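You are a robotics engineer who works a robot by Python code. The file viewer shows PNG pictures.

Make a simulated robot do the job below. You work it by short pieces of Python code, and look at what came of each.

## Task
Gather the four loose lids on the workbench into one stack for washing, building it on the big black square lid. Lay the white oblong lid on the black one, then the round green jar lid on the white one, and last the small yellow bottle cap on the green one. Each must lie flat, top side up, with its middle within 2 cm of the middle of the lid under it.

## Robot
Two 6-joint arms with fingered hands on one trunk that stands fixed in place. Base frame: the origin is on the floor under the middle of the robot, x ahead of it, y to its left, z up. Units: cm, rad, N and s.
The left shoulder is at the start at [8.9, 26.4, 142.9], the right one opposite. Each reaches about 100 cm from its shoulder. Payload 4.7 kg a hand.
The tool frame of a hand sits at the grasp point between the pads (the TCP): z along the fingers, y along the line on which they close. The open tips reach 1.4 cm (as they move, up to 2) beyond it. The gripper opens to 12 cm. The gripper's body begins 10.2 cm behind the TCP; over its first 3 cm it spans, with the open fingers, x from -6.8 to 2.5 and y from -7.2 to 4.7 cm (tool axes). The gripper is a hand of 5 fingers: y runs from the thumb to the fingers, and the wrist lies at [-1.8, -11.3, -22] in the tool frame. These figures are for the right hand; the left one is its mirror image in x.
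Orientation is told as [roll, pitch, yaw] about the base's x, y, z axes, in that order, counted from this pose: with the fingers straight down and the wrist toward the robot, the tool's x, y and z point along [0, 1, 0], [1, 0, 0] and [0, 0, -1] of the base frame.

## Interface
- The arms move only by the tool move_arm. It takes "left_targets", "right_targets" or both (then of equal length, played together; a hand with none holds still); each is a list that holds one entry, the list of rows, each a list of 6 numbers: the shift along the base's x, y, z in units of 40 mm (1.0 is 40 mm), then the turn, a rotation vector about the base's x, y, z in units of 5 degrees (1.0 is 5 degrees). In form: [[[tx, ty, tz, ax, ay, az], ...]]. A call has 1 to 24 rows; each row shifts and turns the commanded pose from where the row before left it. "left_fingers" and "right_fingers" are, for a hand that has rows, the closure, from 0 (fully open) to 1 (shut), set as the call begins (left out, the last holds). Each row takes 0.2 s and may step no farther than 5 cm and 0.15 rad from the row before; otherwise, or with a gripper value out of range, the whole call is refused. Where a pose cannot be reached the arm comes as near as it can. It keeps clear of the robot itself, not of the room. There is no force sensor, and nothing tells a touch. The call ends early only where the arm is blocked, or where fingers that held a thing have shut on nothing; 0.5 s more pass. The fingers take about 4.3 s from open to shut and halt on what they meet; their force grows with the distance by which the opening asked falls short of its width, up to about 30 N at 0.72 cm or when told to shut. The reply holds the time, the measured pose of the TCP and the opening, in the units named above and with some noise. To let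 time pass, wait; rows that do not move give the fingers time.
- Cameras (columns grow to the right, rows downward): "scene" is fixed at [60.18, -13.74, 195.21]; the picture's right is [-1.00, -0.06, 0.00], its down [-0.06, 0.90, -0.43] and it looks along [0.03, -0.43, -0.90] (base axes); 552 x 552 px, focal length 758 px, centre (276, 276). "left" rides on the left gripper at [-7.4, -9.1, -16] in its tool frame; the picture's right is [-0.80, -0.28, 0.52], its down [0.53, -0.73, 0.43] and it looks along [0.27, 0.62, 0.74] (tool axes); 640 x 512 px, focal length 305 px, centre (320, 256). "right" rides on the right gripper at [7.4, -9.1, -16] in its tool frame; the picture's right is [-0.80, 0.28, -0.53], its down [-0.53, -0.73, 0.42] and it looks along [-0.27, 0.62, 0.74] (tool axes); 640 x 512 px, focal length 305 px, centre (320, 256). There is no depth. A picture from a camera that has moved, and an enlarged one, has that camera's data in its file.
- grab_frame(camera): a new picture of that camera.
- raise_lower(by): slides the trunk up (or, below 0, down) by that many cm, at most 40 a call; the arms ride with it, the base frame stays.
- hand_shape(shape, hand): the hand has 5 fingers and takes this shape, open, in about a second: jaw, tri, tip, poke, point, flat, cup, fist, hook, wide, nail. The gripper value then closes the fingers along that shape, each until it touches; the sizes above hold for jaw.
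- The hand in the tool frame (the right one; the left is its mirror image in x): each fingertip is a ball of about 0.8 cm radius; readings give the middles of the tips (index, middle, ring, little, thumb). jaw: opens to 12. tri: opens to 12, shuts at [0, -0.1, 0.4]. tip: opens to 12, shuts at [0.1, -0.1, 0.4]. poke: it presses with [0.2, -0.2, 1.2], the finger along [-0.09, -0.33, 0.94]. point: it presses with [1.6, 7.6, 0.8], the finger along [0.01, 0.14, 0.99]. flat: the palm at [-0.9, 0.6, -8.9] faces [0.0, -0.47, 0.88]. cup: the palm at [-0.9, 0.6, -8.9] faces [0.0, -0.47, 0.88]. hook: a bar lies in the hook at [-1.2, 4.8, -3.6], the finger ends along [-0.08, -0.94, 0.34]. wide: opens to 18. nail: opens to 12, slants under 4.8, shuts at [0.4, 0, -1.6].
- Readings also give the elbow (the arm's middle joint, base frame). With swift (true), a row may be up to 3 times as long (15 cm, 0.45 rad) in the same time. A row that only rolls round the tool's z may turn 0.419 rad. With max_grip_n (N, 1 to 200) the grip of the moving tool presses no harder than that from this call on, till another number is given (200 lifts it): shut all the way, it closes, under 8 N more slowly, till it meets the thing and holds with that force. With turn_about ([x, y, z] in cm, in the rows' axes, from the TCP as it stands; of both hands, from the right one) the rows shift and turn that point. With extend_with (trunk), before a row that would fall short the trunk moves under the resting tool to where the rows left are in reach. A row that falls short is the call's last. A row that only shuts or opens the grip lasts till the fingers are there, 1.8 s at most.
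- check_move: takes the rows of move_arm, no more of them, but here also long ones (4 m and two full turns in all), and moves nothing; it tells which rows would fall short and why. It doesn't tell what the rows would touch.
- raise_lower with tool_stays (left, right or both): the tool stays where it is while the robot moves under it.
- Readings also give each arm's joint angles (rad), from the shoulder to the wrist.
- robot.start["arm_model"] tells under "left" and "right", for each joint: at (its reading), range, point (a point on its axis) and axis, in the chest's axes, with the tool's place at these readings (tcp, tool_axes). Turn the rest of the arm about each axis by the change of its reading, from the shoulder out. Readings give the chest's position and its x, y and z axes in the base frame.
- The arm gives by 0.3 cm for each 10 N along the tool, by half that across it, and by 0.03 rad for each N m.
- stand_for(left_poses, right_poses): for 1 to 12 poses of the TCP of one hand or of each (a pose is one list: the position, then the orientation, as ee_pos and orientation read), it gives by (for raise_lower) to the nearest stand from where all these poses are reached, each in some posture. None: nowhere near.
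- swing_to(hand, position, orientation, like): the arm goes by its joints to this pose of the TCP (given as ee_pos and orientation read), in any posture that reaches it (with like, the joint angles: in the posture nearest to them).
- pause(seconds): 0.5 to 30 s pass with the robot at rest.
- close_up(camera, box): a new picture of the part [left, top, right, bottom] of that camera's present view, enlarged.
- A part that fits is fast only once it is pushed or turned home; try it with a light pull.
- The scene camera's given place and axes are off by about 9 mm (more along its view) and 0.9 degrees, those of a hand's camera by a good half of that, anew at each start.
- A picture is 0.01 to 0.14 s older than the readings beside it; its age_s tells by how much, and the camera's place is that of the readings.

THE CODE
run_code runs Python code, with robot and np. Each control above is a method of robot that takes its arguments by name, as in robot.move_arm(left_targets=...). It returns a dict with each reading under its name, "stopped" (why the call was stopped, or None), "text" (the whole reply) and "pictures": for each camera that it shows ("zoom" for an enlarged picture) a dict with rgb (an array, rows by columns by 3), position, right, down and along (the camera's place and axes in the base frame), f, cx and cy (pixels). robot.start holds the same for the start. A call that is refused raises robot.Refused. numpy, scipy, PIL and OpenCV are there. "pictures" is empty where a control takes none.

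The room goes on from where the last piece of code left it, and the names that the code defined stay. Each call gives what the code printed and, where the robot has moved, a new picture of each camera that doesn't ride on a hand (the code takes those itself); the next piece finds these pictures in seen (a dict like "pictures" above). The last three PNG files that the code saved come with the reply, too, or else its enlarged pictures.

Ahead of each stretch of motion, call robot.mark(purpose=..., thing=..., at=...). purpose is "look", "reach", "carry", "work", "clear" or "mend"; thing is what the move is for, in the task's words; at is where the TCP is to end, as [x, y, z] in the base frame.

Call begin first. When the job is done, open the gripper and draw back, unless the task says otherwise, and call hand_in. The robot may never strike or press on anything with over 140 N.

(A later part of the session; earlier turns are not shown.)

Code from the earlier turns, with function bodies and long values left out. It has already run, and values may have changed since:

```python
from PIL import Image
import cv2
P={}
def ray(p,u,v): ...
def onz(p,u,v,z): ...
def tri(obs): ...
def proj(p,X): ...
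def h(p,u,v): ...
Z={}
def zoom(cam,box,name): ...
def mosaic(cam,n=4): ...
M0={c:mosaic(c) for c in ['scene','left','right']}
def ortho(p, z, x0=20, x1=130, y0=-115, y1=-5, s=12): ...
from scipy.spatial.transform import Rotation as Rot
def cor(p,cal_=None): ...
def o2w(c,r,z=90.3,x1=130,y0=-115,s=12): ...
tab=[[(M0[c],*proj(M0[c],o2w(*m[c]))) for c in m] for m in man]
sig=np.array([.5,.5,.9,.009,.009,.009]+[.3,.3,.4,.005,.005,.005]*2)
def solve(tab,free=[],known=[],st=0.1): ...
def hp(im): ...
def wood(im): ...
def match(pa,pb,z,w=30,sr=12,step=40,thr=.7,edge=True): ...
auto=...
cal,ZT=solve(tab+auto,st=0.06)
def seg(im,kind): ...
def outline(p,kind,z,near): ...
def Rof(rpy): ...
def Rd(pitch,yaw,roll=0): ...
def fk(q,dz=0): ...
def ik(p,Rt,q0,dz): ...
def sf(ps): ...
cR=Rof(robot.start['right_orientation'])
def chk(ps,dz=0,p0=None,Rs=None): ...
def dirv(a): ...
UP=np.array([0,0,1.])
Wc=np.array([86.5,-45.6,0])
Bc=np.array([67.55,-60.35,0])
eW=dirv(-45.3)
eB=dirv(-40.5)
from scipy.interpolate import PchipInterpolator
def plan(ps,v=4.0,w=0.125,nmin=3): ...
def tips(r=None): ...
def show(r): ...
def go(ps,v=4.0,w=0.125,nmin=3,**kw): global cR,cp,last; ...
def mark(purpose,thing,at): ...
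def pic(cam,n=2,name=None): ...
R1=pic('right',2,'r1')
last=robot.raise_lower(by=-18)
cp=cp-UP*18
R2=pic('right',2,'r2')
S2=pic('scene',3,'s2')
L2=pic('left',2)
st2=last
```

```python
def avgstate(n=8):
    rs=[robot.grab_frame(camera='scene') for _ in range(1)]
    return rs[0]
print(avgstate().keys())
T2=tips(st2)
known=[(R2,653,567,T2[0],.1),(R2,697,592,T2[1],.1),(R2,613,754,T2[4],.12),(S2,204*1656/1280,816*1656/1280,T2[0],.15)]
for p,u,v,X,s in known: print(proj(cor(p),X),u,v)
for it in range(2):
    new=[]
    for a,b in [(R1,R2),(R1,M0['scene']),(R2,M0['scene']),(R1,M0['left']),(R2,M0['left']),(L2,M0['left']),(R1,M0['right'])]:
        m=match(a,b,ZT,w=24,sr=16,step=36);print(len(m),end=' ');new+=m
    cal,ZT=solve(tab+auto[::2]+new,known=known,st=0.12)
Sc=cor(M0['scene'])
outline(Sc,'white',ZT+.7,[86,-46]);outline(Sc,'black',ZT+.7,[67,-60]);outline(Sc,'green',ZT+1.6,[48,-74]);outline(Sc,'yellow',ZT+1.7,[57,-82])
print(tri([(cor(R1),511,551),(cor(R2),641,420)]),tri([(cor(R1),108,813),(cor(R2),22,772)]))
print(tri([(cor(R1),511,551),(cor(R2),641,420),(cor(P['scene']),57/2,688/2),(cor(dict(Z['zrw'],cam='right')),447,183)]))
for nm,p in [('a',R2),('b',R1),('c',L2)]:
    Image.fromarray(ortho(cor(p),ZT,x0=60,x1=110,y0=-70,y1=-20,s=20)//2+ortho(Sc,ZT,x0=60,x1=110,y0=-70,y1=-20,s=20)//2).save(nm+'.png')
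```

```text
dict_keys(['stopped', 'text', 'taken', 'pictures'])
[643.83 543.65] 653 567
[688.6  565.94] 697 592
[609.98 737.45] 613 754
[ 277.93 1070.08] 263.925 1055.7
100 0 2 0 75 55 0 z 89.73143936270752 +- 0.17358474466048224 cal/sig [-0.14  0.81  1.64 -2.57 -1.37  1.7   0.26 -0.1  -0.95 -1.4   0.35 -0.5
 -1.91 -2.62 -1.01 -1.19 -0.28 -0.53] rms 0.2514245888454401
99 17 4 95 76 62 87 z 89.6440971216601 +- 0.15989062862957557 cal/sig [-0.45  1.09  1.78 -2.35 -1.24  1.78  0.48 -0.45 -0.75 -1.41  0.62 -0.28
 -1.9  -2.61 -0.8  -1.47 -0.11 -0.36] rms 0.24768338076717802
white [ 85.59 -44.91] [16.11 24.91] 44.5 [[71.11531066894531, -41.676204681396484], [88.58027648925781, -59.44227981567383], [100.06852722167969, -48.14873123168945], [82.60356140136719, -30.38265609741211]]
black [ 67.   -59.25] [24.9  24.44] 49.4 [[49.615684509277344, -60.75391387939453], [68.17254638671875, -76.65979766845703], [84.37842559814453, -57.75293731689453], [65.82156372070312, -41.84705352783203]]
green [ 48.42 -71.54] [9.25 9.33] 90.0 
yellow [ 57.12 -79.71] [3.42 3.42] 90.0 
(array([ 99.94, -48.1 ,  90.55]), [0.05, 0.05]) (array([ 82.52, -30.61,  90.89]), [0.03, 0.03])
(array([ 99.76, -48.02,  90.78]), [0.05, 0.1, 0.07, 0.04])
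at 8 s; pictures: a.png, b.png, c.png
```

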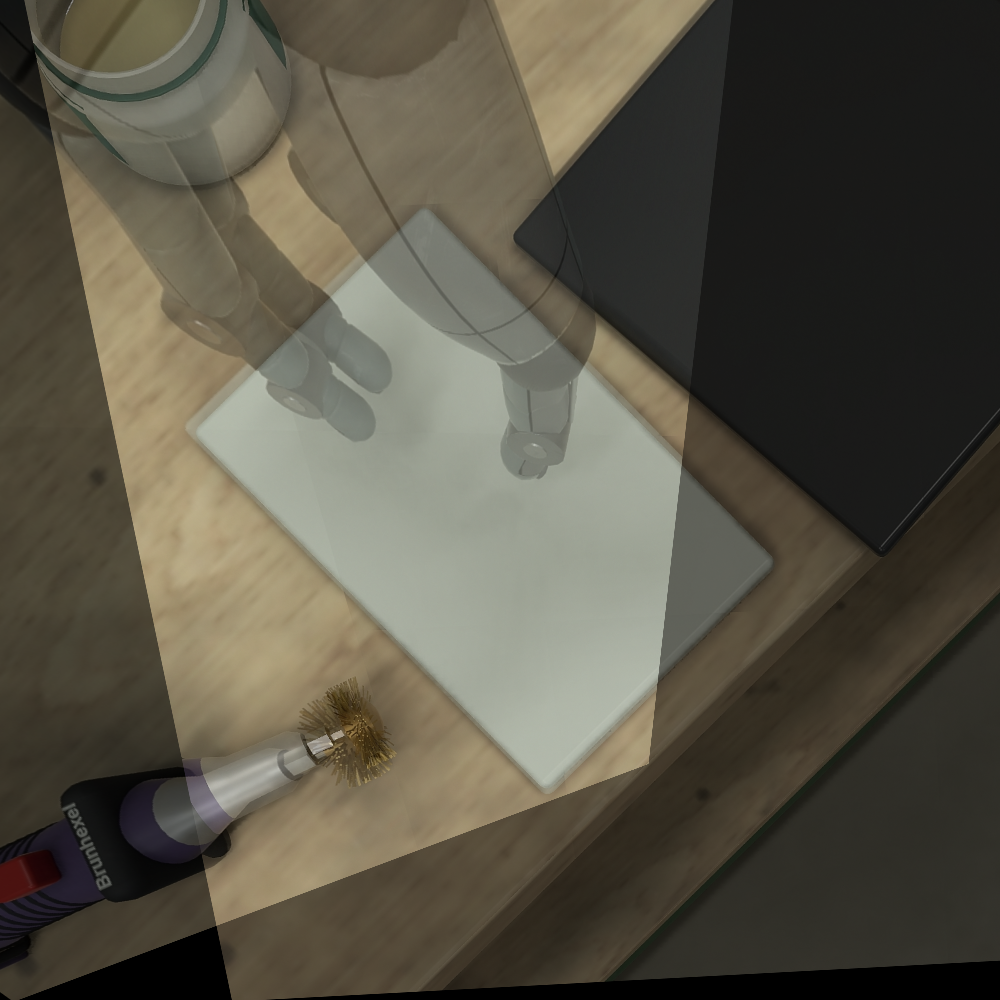

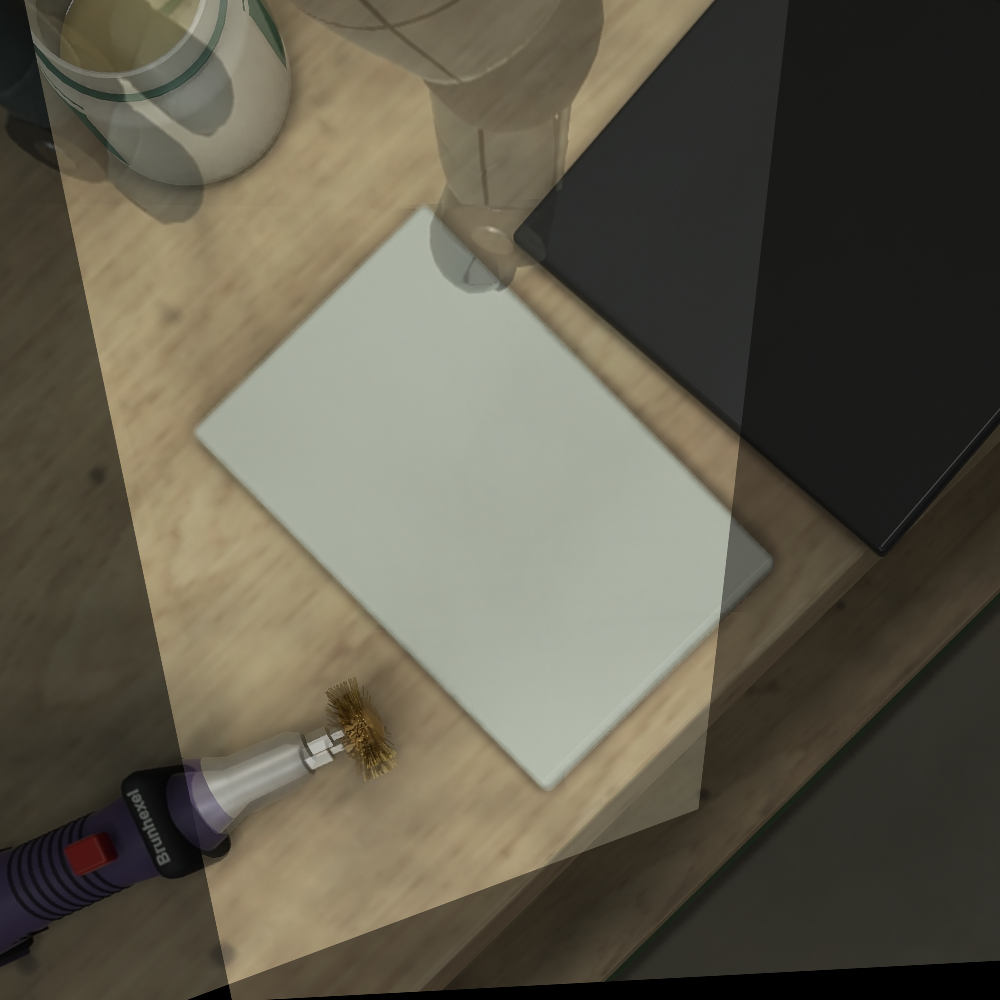

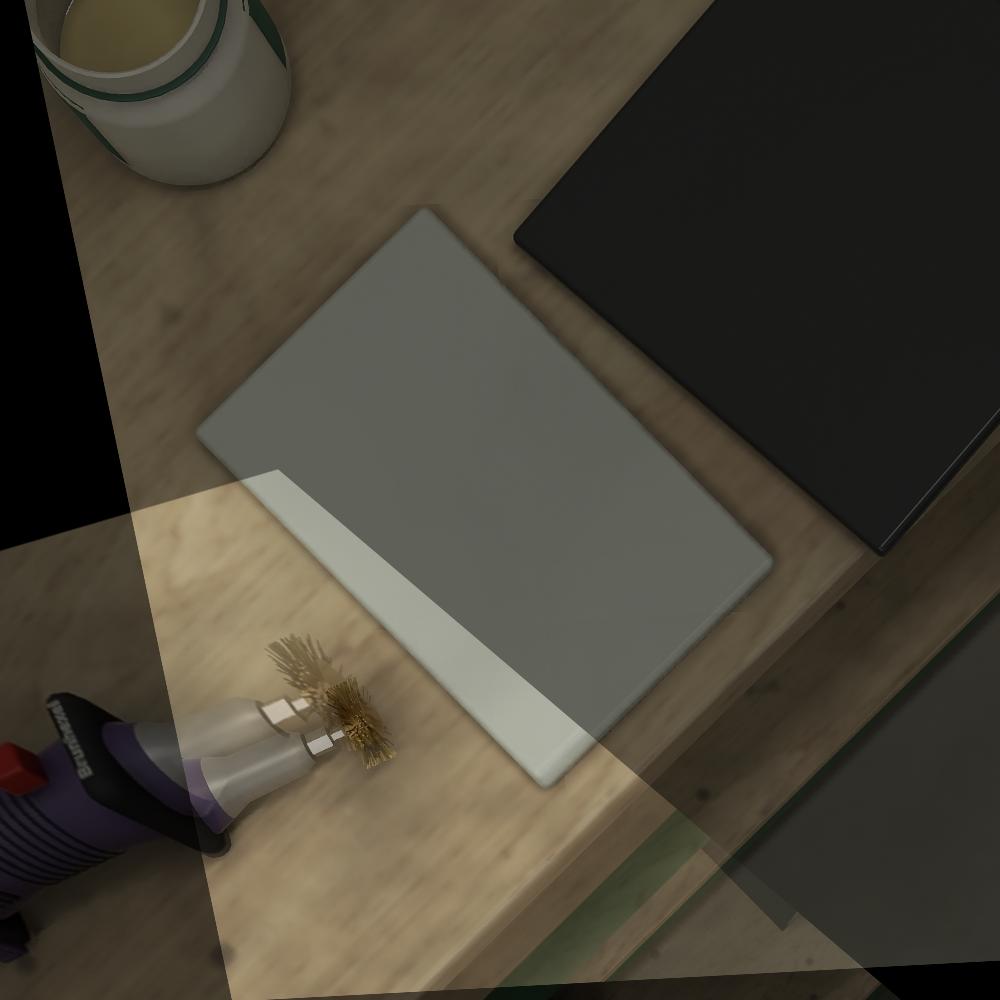

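```python
sig=sig*1.7
cal,ZT=solve(tab+auto[::2]+new,known=known,st=0.12)
Sc=cor(M0['scene'])
rw=outline(Sc,'white',ZT+.7,[86,-46]);rb=outline(Sc,'black',ZT+.7,[67,-60])
print(tri([(cor(R1),511,551),(cor(R2),641,420),(cor(P['scene']),57/2,688/2),(cor(dict(Z['zrw'],cam='right')),447,183)]))
zc=ZT+1.2+1.25-0.19-0.25
mark('reach','white oblong lid',[86.3,-45.5,zc])
go([([86.3,-45.5,zc],cR)],v=1.2)
R3=pic('right',2,'r3')
```

```text
z 89.6481257908818 +- 0.19418331231855698 cal/sig [-0.31  0.79  1.06 -1.32 -0.72  1.06  0.27 -0.28 -0.44 -0.84  0.36 -0.17
 -1.13 -1.56 -0.47 -0.87 -0.06 -0.21] rms 0.24723445466968255
white [ 85.59 -44.9 ] [16.07 24.9 ] 44.5 [[71.13069915771484, -41.66371154785156], [88.59937286376953, -59.41412353515625], [100.05152130126953, -48.14373779296875], [82.58284759521484, -30.393325805664062]]
black [ 67.01 -59.24] [24.91 24.42] 49.3 [[49.63124465942383, -60.72606658935547], [68.14998626708984, -76.64061737060547], [84.38442993164062, -57.74964141845703], [65.86568450927734, -41.83509063720703]]
(array([ 99.76, -48.01,  90.78]), [0.05, 0.1, 0.07, 0.04])
rows 5
t 9.2 stopped None pos [86.15, -45.35, 92.5] cmd [ 86.3  -45.5   91.66] rot err [-0.19 -0.18  0.06] w 5.16 
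 tips [[1.0, 3.33, 0.55], [-0.92, 3.39, 0.39], [-3.05, -0.79, -6.67], [-4.36, -0.99, -7.22], [-0.03, -3.43, 0.31]] 
 tips z [91.96 92.13 99.17 99.72 92.18] q [0.892, 0.511, 0.0, 1.065, 0.243, -1.361, 0.34]
at 9 s; pictures: scene, r3.png
```

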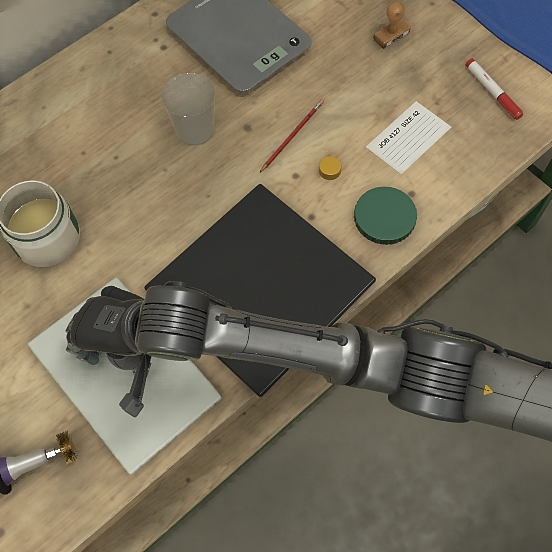

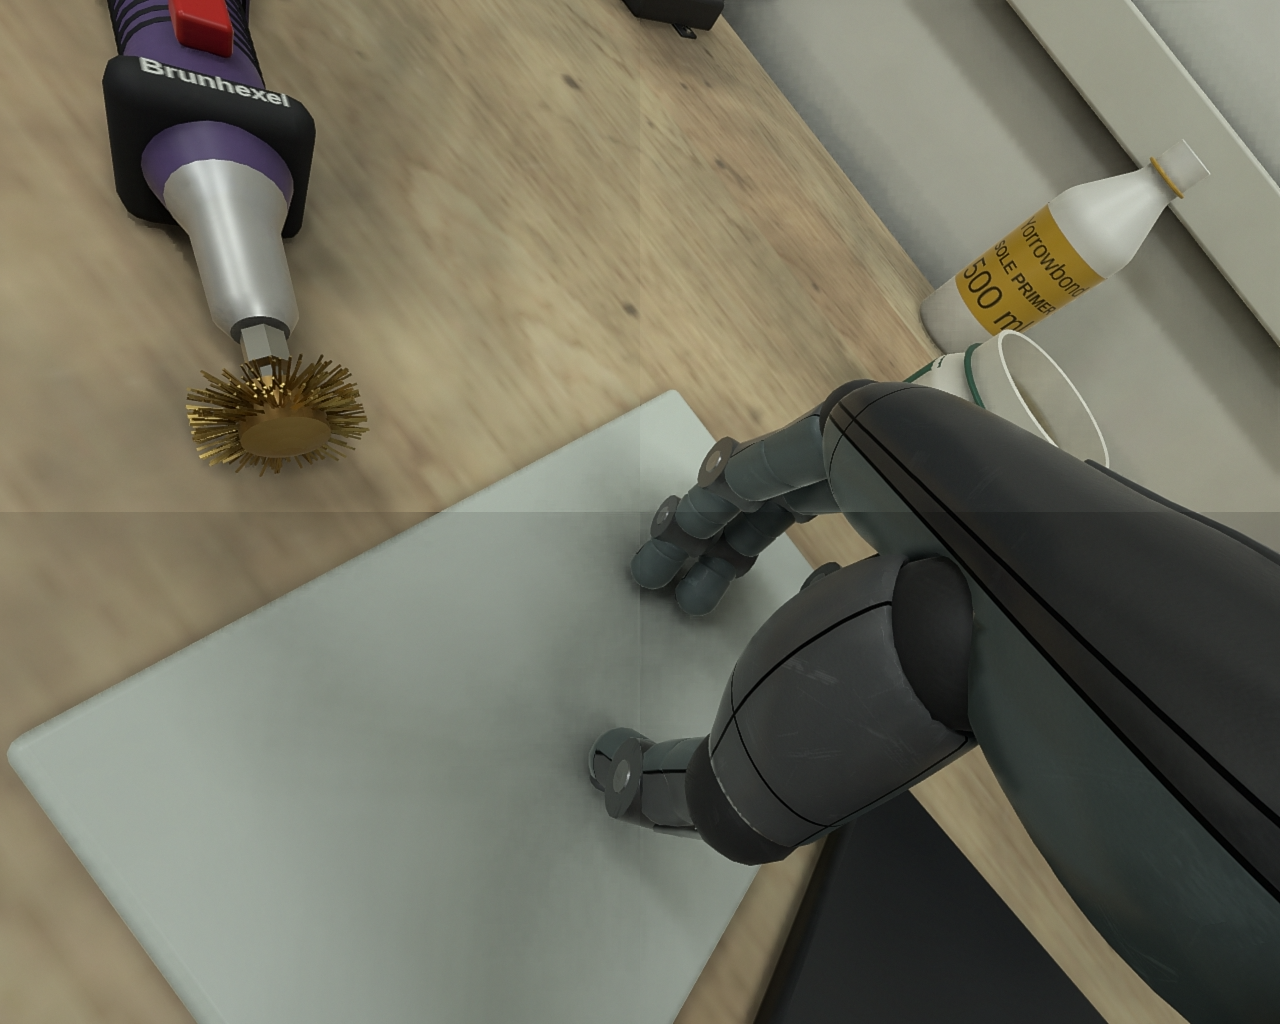

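```python
eW=dirv(-45.5)
p0=cp.copy();pe=p0-9.2*eW+UP*0.25
mark('work','white oblong lid',pe)
go([(p0-0.7*eW+UP*0.25,cR),(pe,cR)],v=1.3)
R4=pic('right',2,'r4');S4=pic('scene',3,'s4');L4=pic('left',2,'l4')
```

```text
rows 10
t 11.8 stopped None pos [79.66, -39.03, 92.48] cmd [ 79.85 -38.94  91.91] rot err [-0.21 -0.41  0.06] w 4.17 
 tips [[0.96, 2.81, 0.46], [-1.05, 2.98, 0.32], [-2.91, -0.94, -7.25], [-4.32, -0.79, -8.0], [-0.06, -2.43, 0.24]] 
 tips z [ 92.04  92.18  99.73 100.48  92.22] q [0.747, 0.436, 0.0, 1.456, 0.168, -1.592, 0.438]
at 12 s; pictures: scene, r4.png, s4.png, l4.png
```

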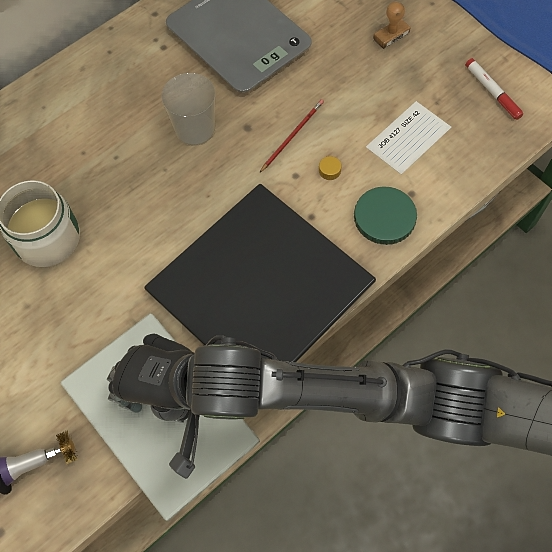

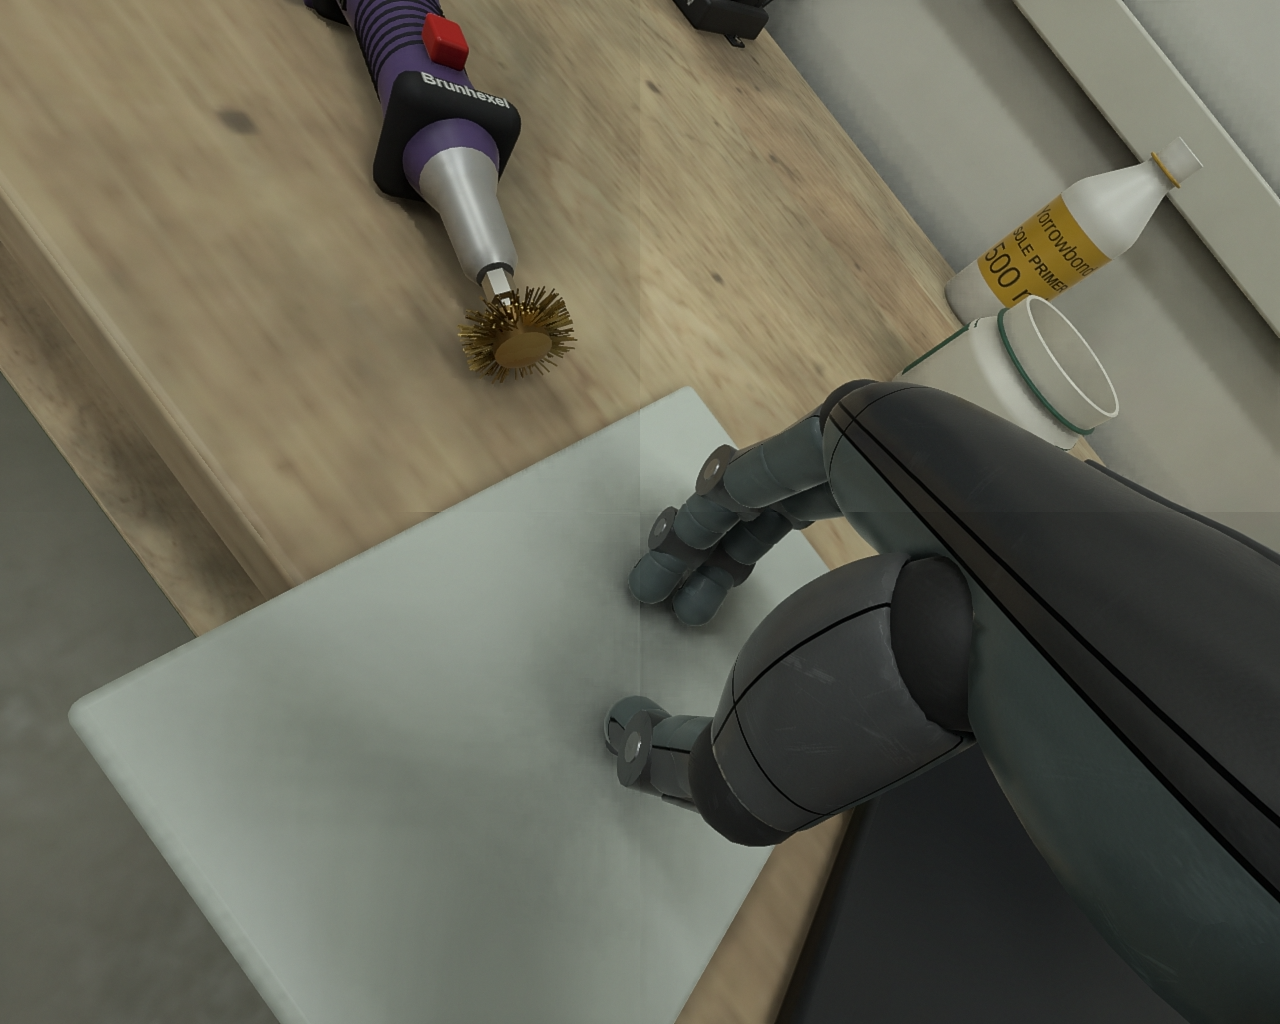

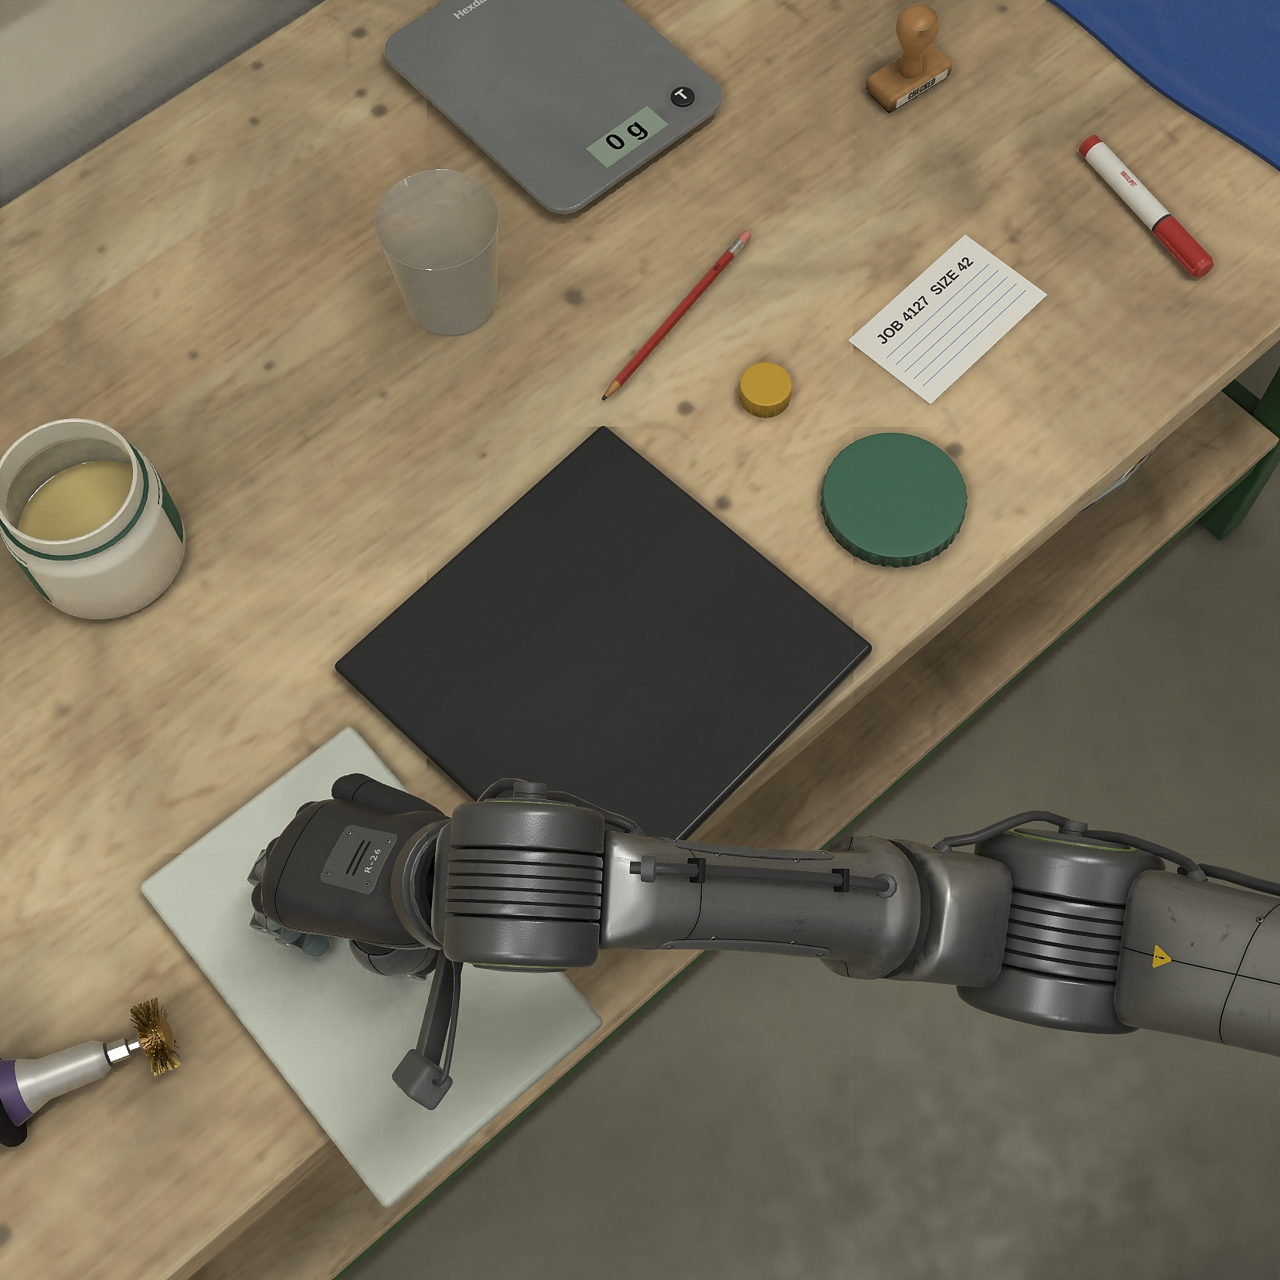

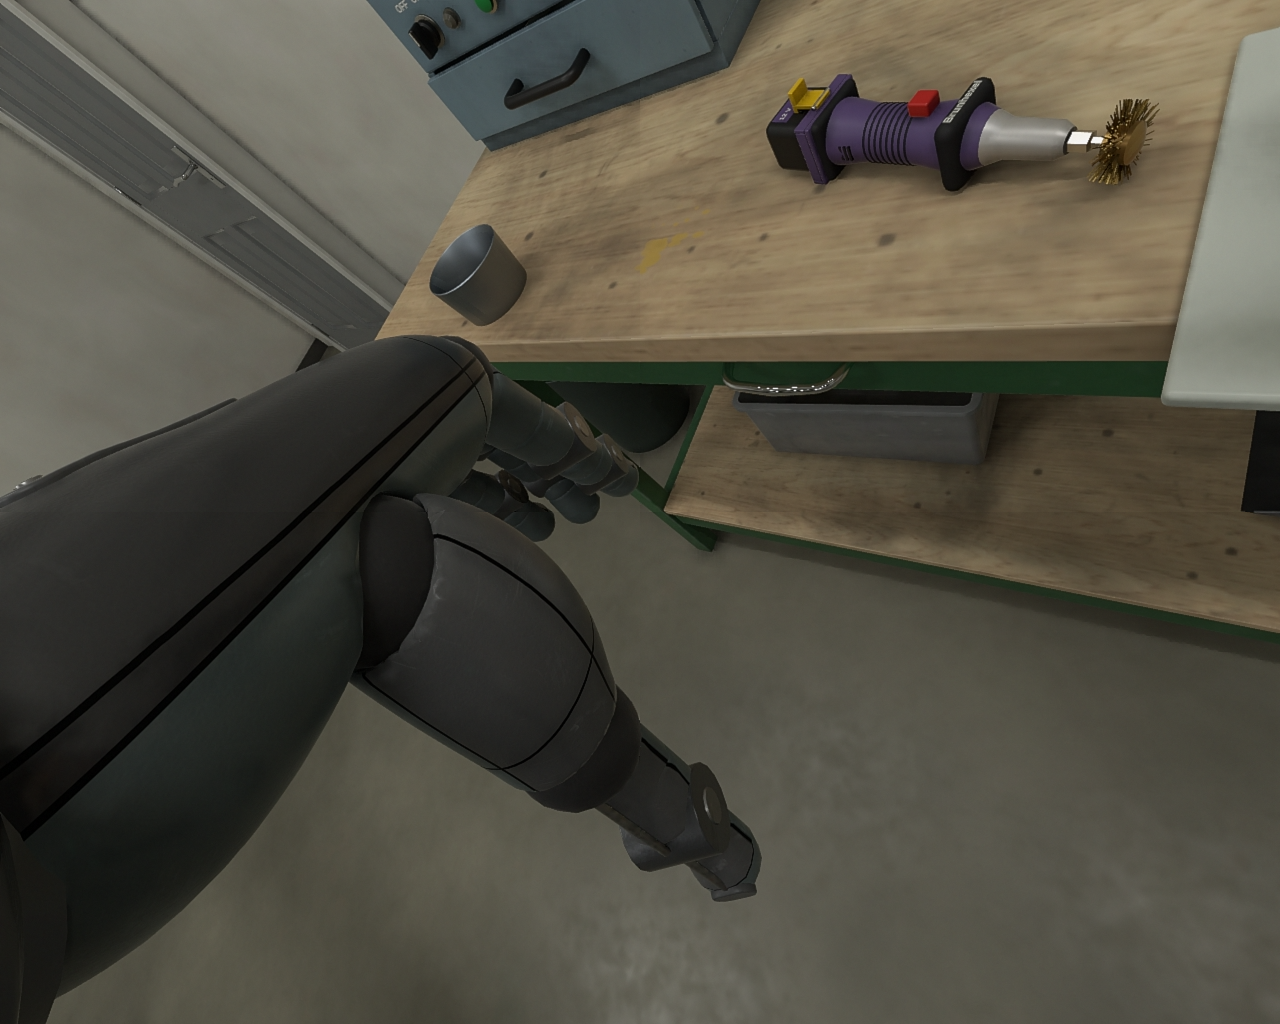

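```python
k=1656/1280;S4c=cor(S4)
C=np.array([onz(S4c,u*k,v*k,ZT+.8) for u,v in [(140,887),(350,725),(603,1021),(386,1207)]]);print(C)
W2=C.mean(0);e=(C[0]+C[1]-C[2]-C[3]);aW=np.degrees(np.arctan2(e[1],e[0]));print(W2,aW,'overhang',(109.9-((C[2]+C[3])/2)@[1,-1,0])/2**.5)
W2[2]=0;eW=dirv(aW);ya=-20;d=dirv(ya)
G=W2-10.7*d;zg=90.4
print(G)
mark('reach','white oblong lid',G+UP*zg)
p0=cp.copy()
go([(p0+UP*2.0,cR),(G+2*d+UP*97,Rd(-32,ya)),(G-6*d+UP*94,Rd(-66,ya)),(G-6.5*d+UP*zg,Rd(-90,ya))],v=3,w=0.135,right_fingers=0.55)
R5=pic('right',2,'r5');S5=pic('scene',3,'s5');L5=pic('left',2,'l5');st5=last
```

```text
[[ 94.21 -42.67  90.45]
 [ 82.71 -53.82  90.45]
 [ 65.56 -35.95  90.45]
 [ 77.11 -24.89  90.45]]
[ 79.9  -39.33  90.45] -46.13286045888064 overhang 5.75715497082584
[ 69.84 -35.67   0.  ]
rows 15
t 16.2 stopped None pos [63.67, -33.38, 90.52] cmd [ 63.74 -33.45  90.4 ] rot err [ 0.01  0.1  -0.51] w 5.41 
 tips [[1.04, 3.47, 0.44], [-0.98, 3.53, 0.57], [-2.97, -0.84, -6.6], [-4.3, -0.91, -7.41], [-0.07, -3.77, 0.33]] 
 tips z [93.99 94.05 89.69 89.62 86.75] q [-0.024, 0.007, 0.0, 1.646, -2.683, -0.675, 2.564]
at 16 s; pictures: scene, r5.png, s5.png, l5.png
```

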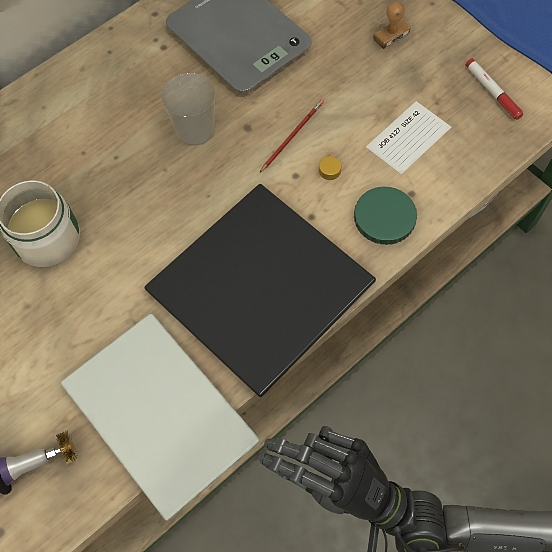

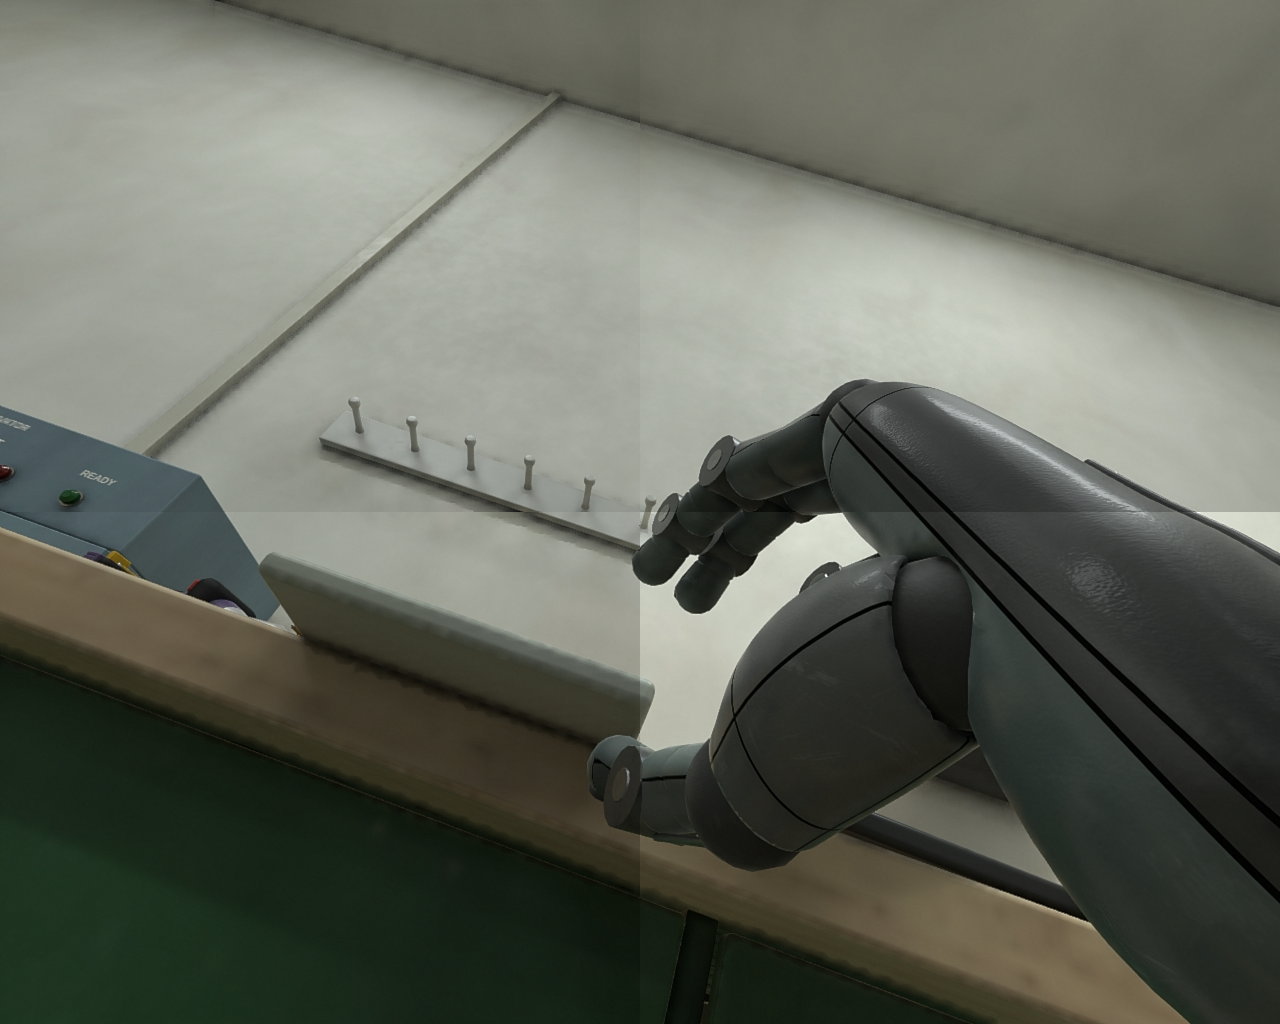

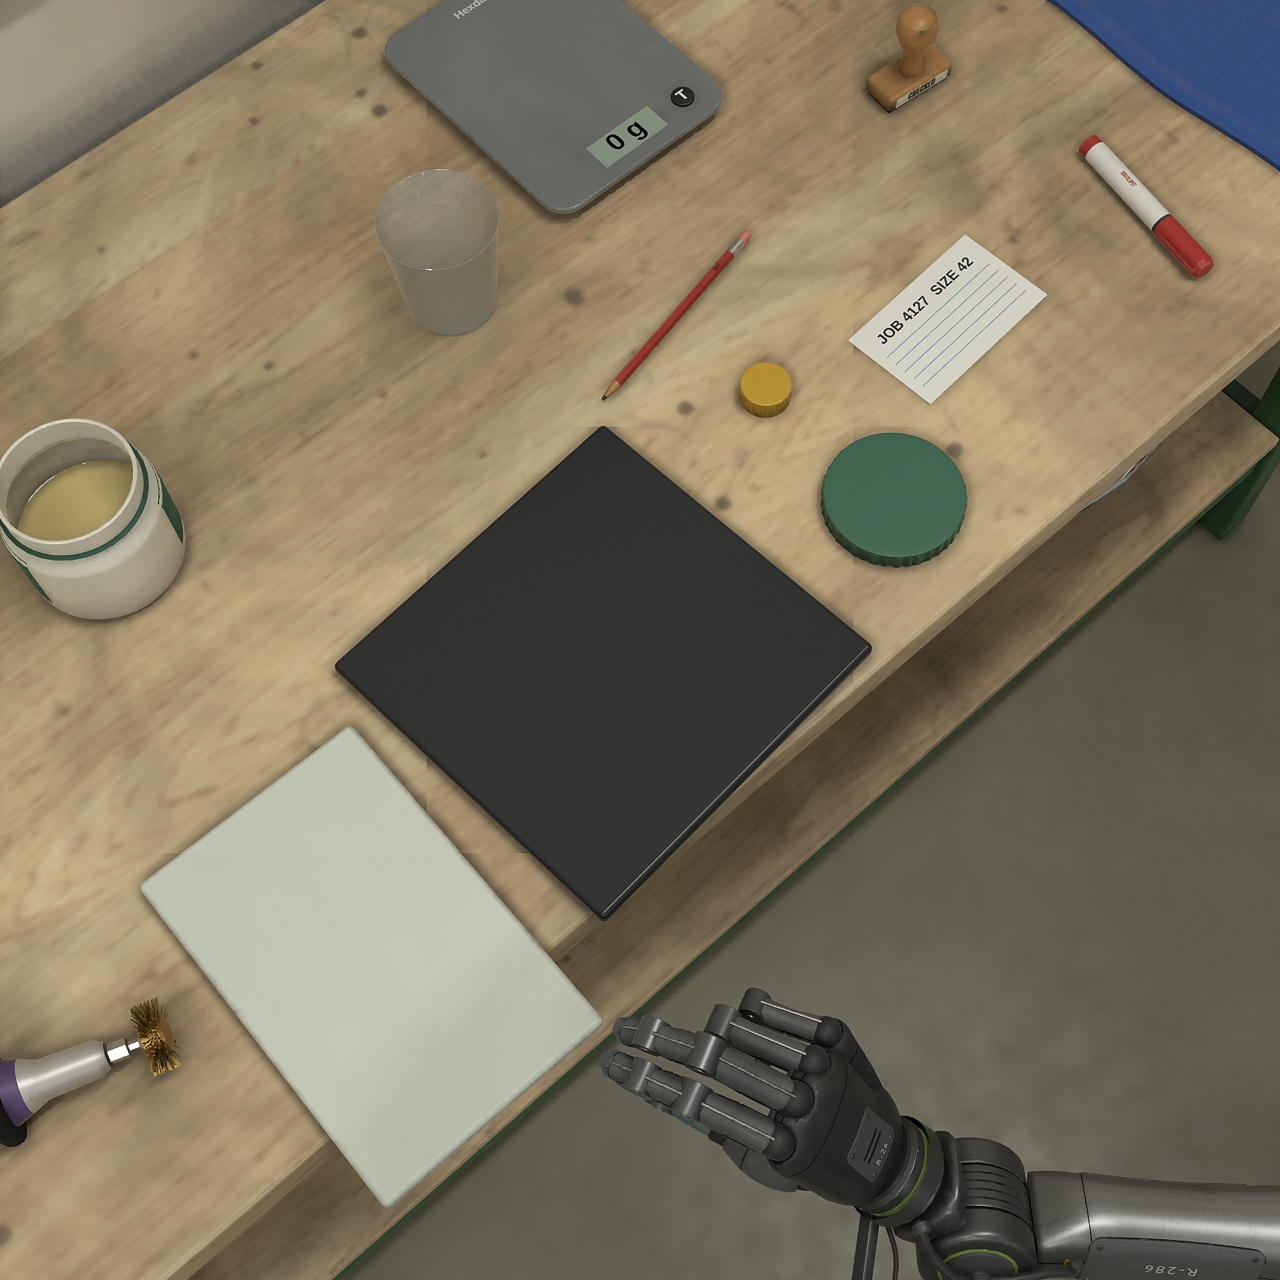

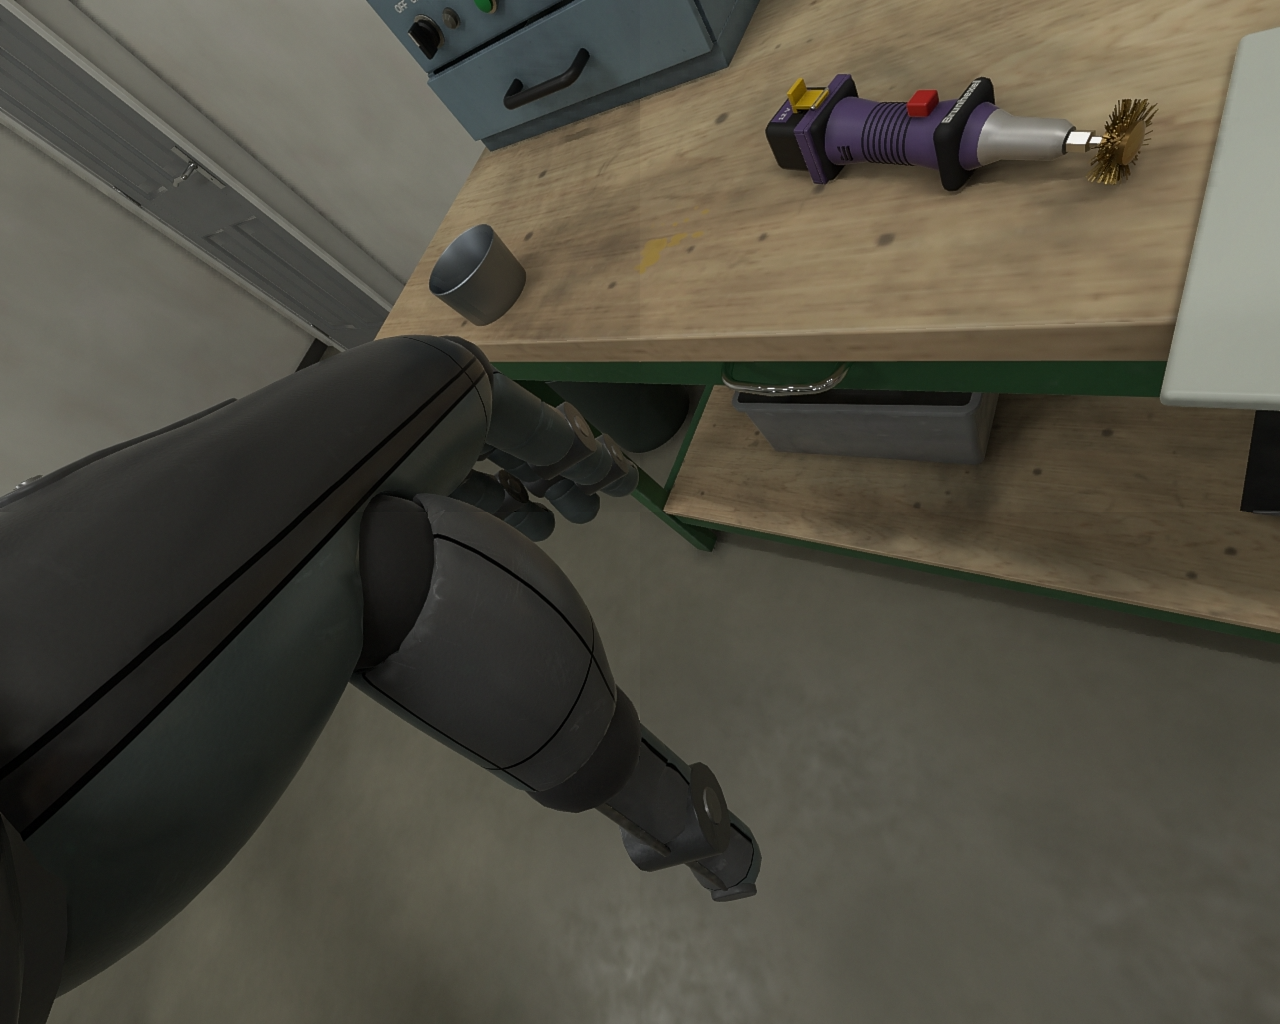

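```python
zp=zoom('right',[120,250,340,426],'z5');zp['cam']='right'
R5c=cor(R5);T5=tips(st5)
print([proj(cor(S5),t)/k for t in T5[[0,1,4]]],[proj(R5c,t) for t in T5[[0,1,4]]])
im=cv2.resize(zp['rgb'],None,fx=2,fy=2);zc_=cor(zp)
for c in C[2:]:
    for z,col in [(89.65,(255,0,0)),(90.85,(0,255,0))]:
        u=proj(zc_,[c[0],c[1],z])*2;cv2.circle(im,(int(u[0]),int(u[1])),3,col,-1)
Image.fromarray(im).save('z5.png')
```

```text
z5 (512, 640, 3) 886.5 581.8 17.5
[array([ 616.7 , 1068.85]), array([ 629.09, 1034.47]), array([ 629.6 , 1075.68])] [array([649.89, 565.68]), array([691.98, 593.27]), array([614.7, 780.9])]
at 16 s; pictures: z5.png
```

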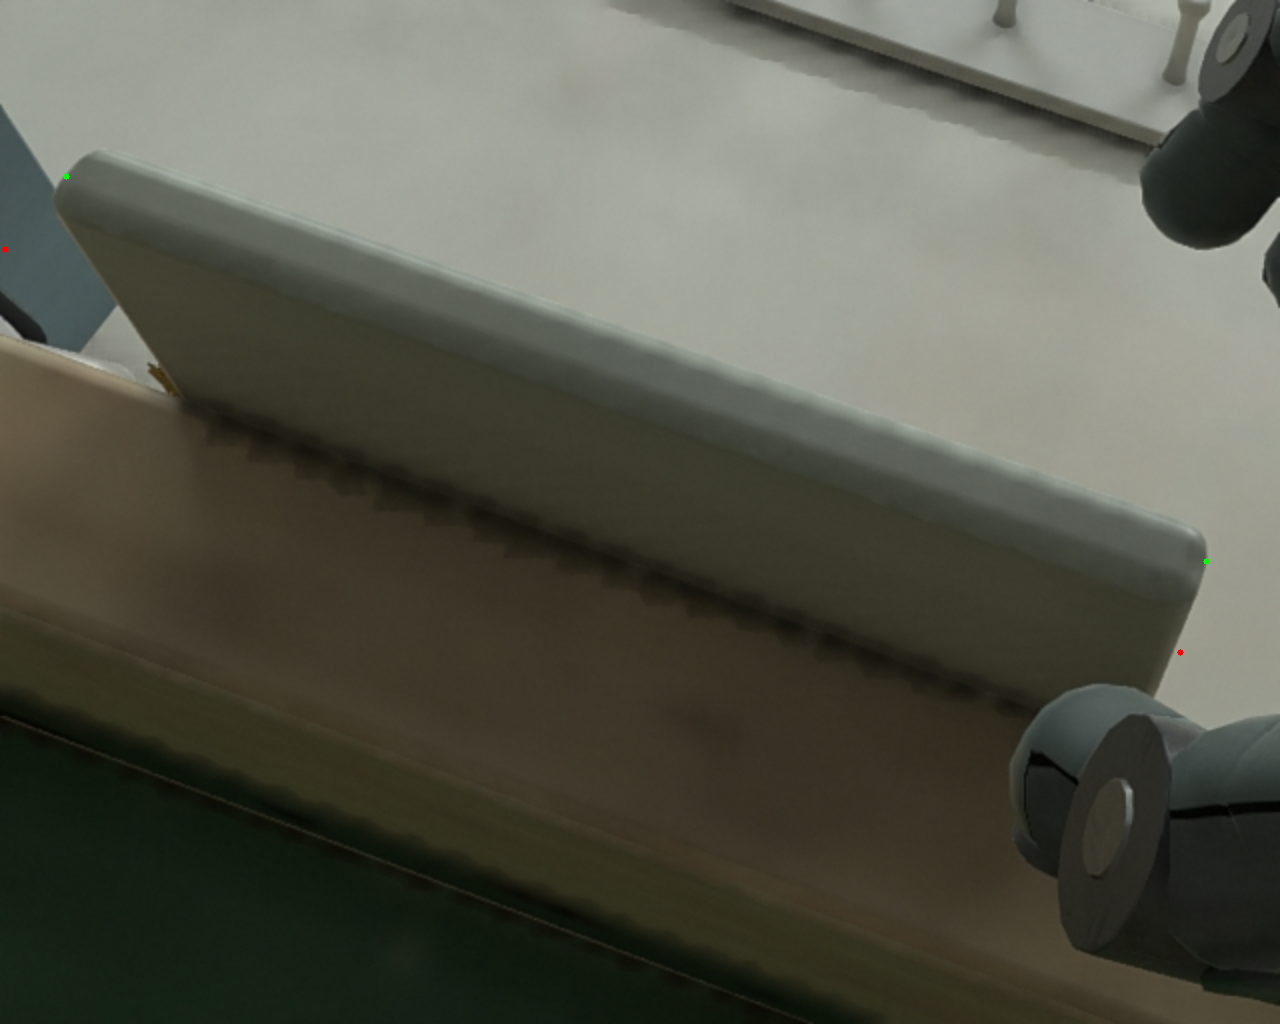

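```python
zg=90.7
G=W2-10.7*d-0.1*eW
mark('reach','white oblong lid',G+UP*zg)
go([(G+UP*zg,Rd(-90,ya))],v=2.2,right_fingers=0.7)
def grip(c,n=1,**kw):
    global last
    last=robot.move_arm(right_targets=[[[0]*6]*n],right_fingers=c,**kw);show(last)
grip(1.0)
R6=pic('right',2,'r6');S6=pic('scene',3,'s6');L6=pic('left',2,'l6');st6=last
```

```text
rows 5
t 17.7 stopped None pos [69.61, -35.51, 90.78] cmd [ 69.77 -35.6   90.7 ] rot err [ 0.11  0.19 -0.28] w 3.51 
 tips [[1.0, 2.57, 0.44], [-0.97, 2.59, 0.41], [-2.97, -0.84, -6.6], [-4.34, -0.97, -7.34], [-0.01, -2.7, 0.33]] 
 tips z [93.35 93.37 89.96 89.83 88.08] q [0.115, 0.084, 0.0, 1.494, -2.583, -0.709, 2.532]
t 19.9 stopped None pos [69.61, -35.51, 90.82] cmd [ 69.77 -35.6   90.7 ] rot err [ 0.18  0.12 -0.28] w 0.31 
 tips [[1.21, 0.92, 0.45], [-0.77, 0.83, 0.4], [-2.91, -0.8, -7.32], [-4.35, -0.88, -8.09], [0.12, -1.39, 0.3]] 
 tips z [91.74 91.65 90.04 89.96 89.43] q [0.115, 0.082, 0.0, 1.496, -2.58, -0.707, 2.531]
at 20 s; pictures: scene, r6.png, s6.png, l6.png
```

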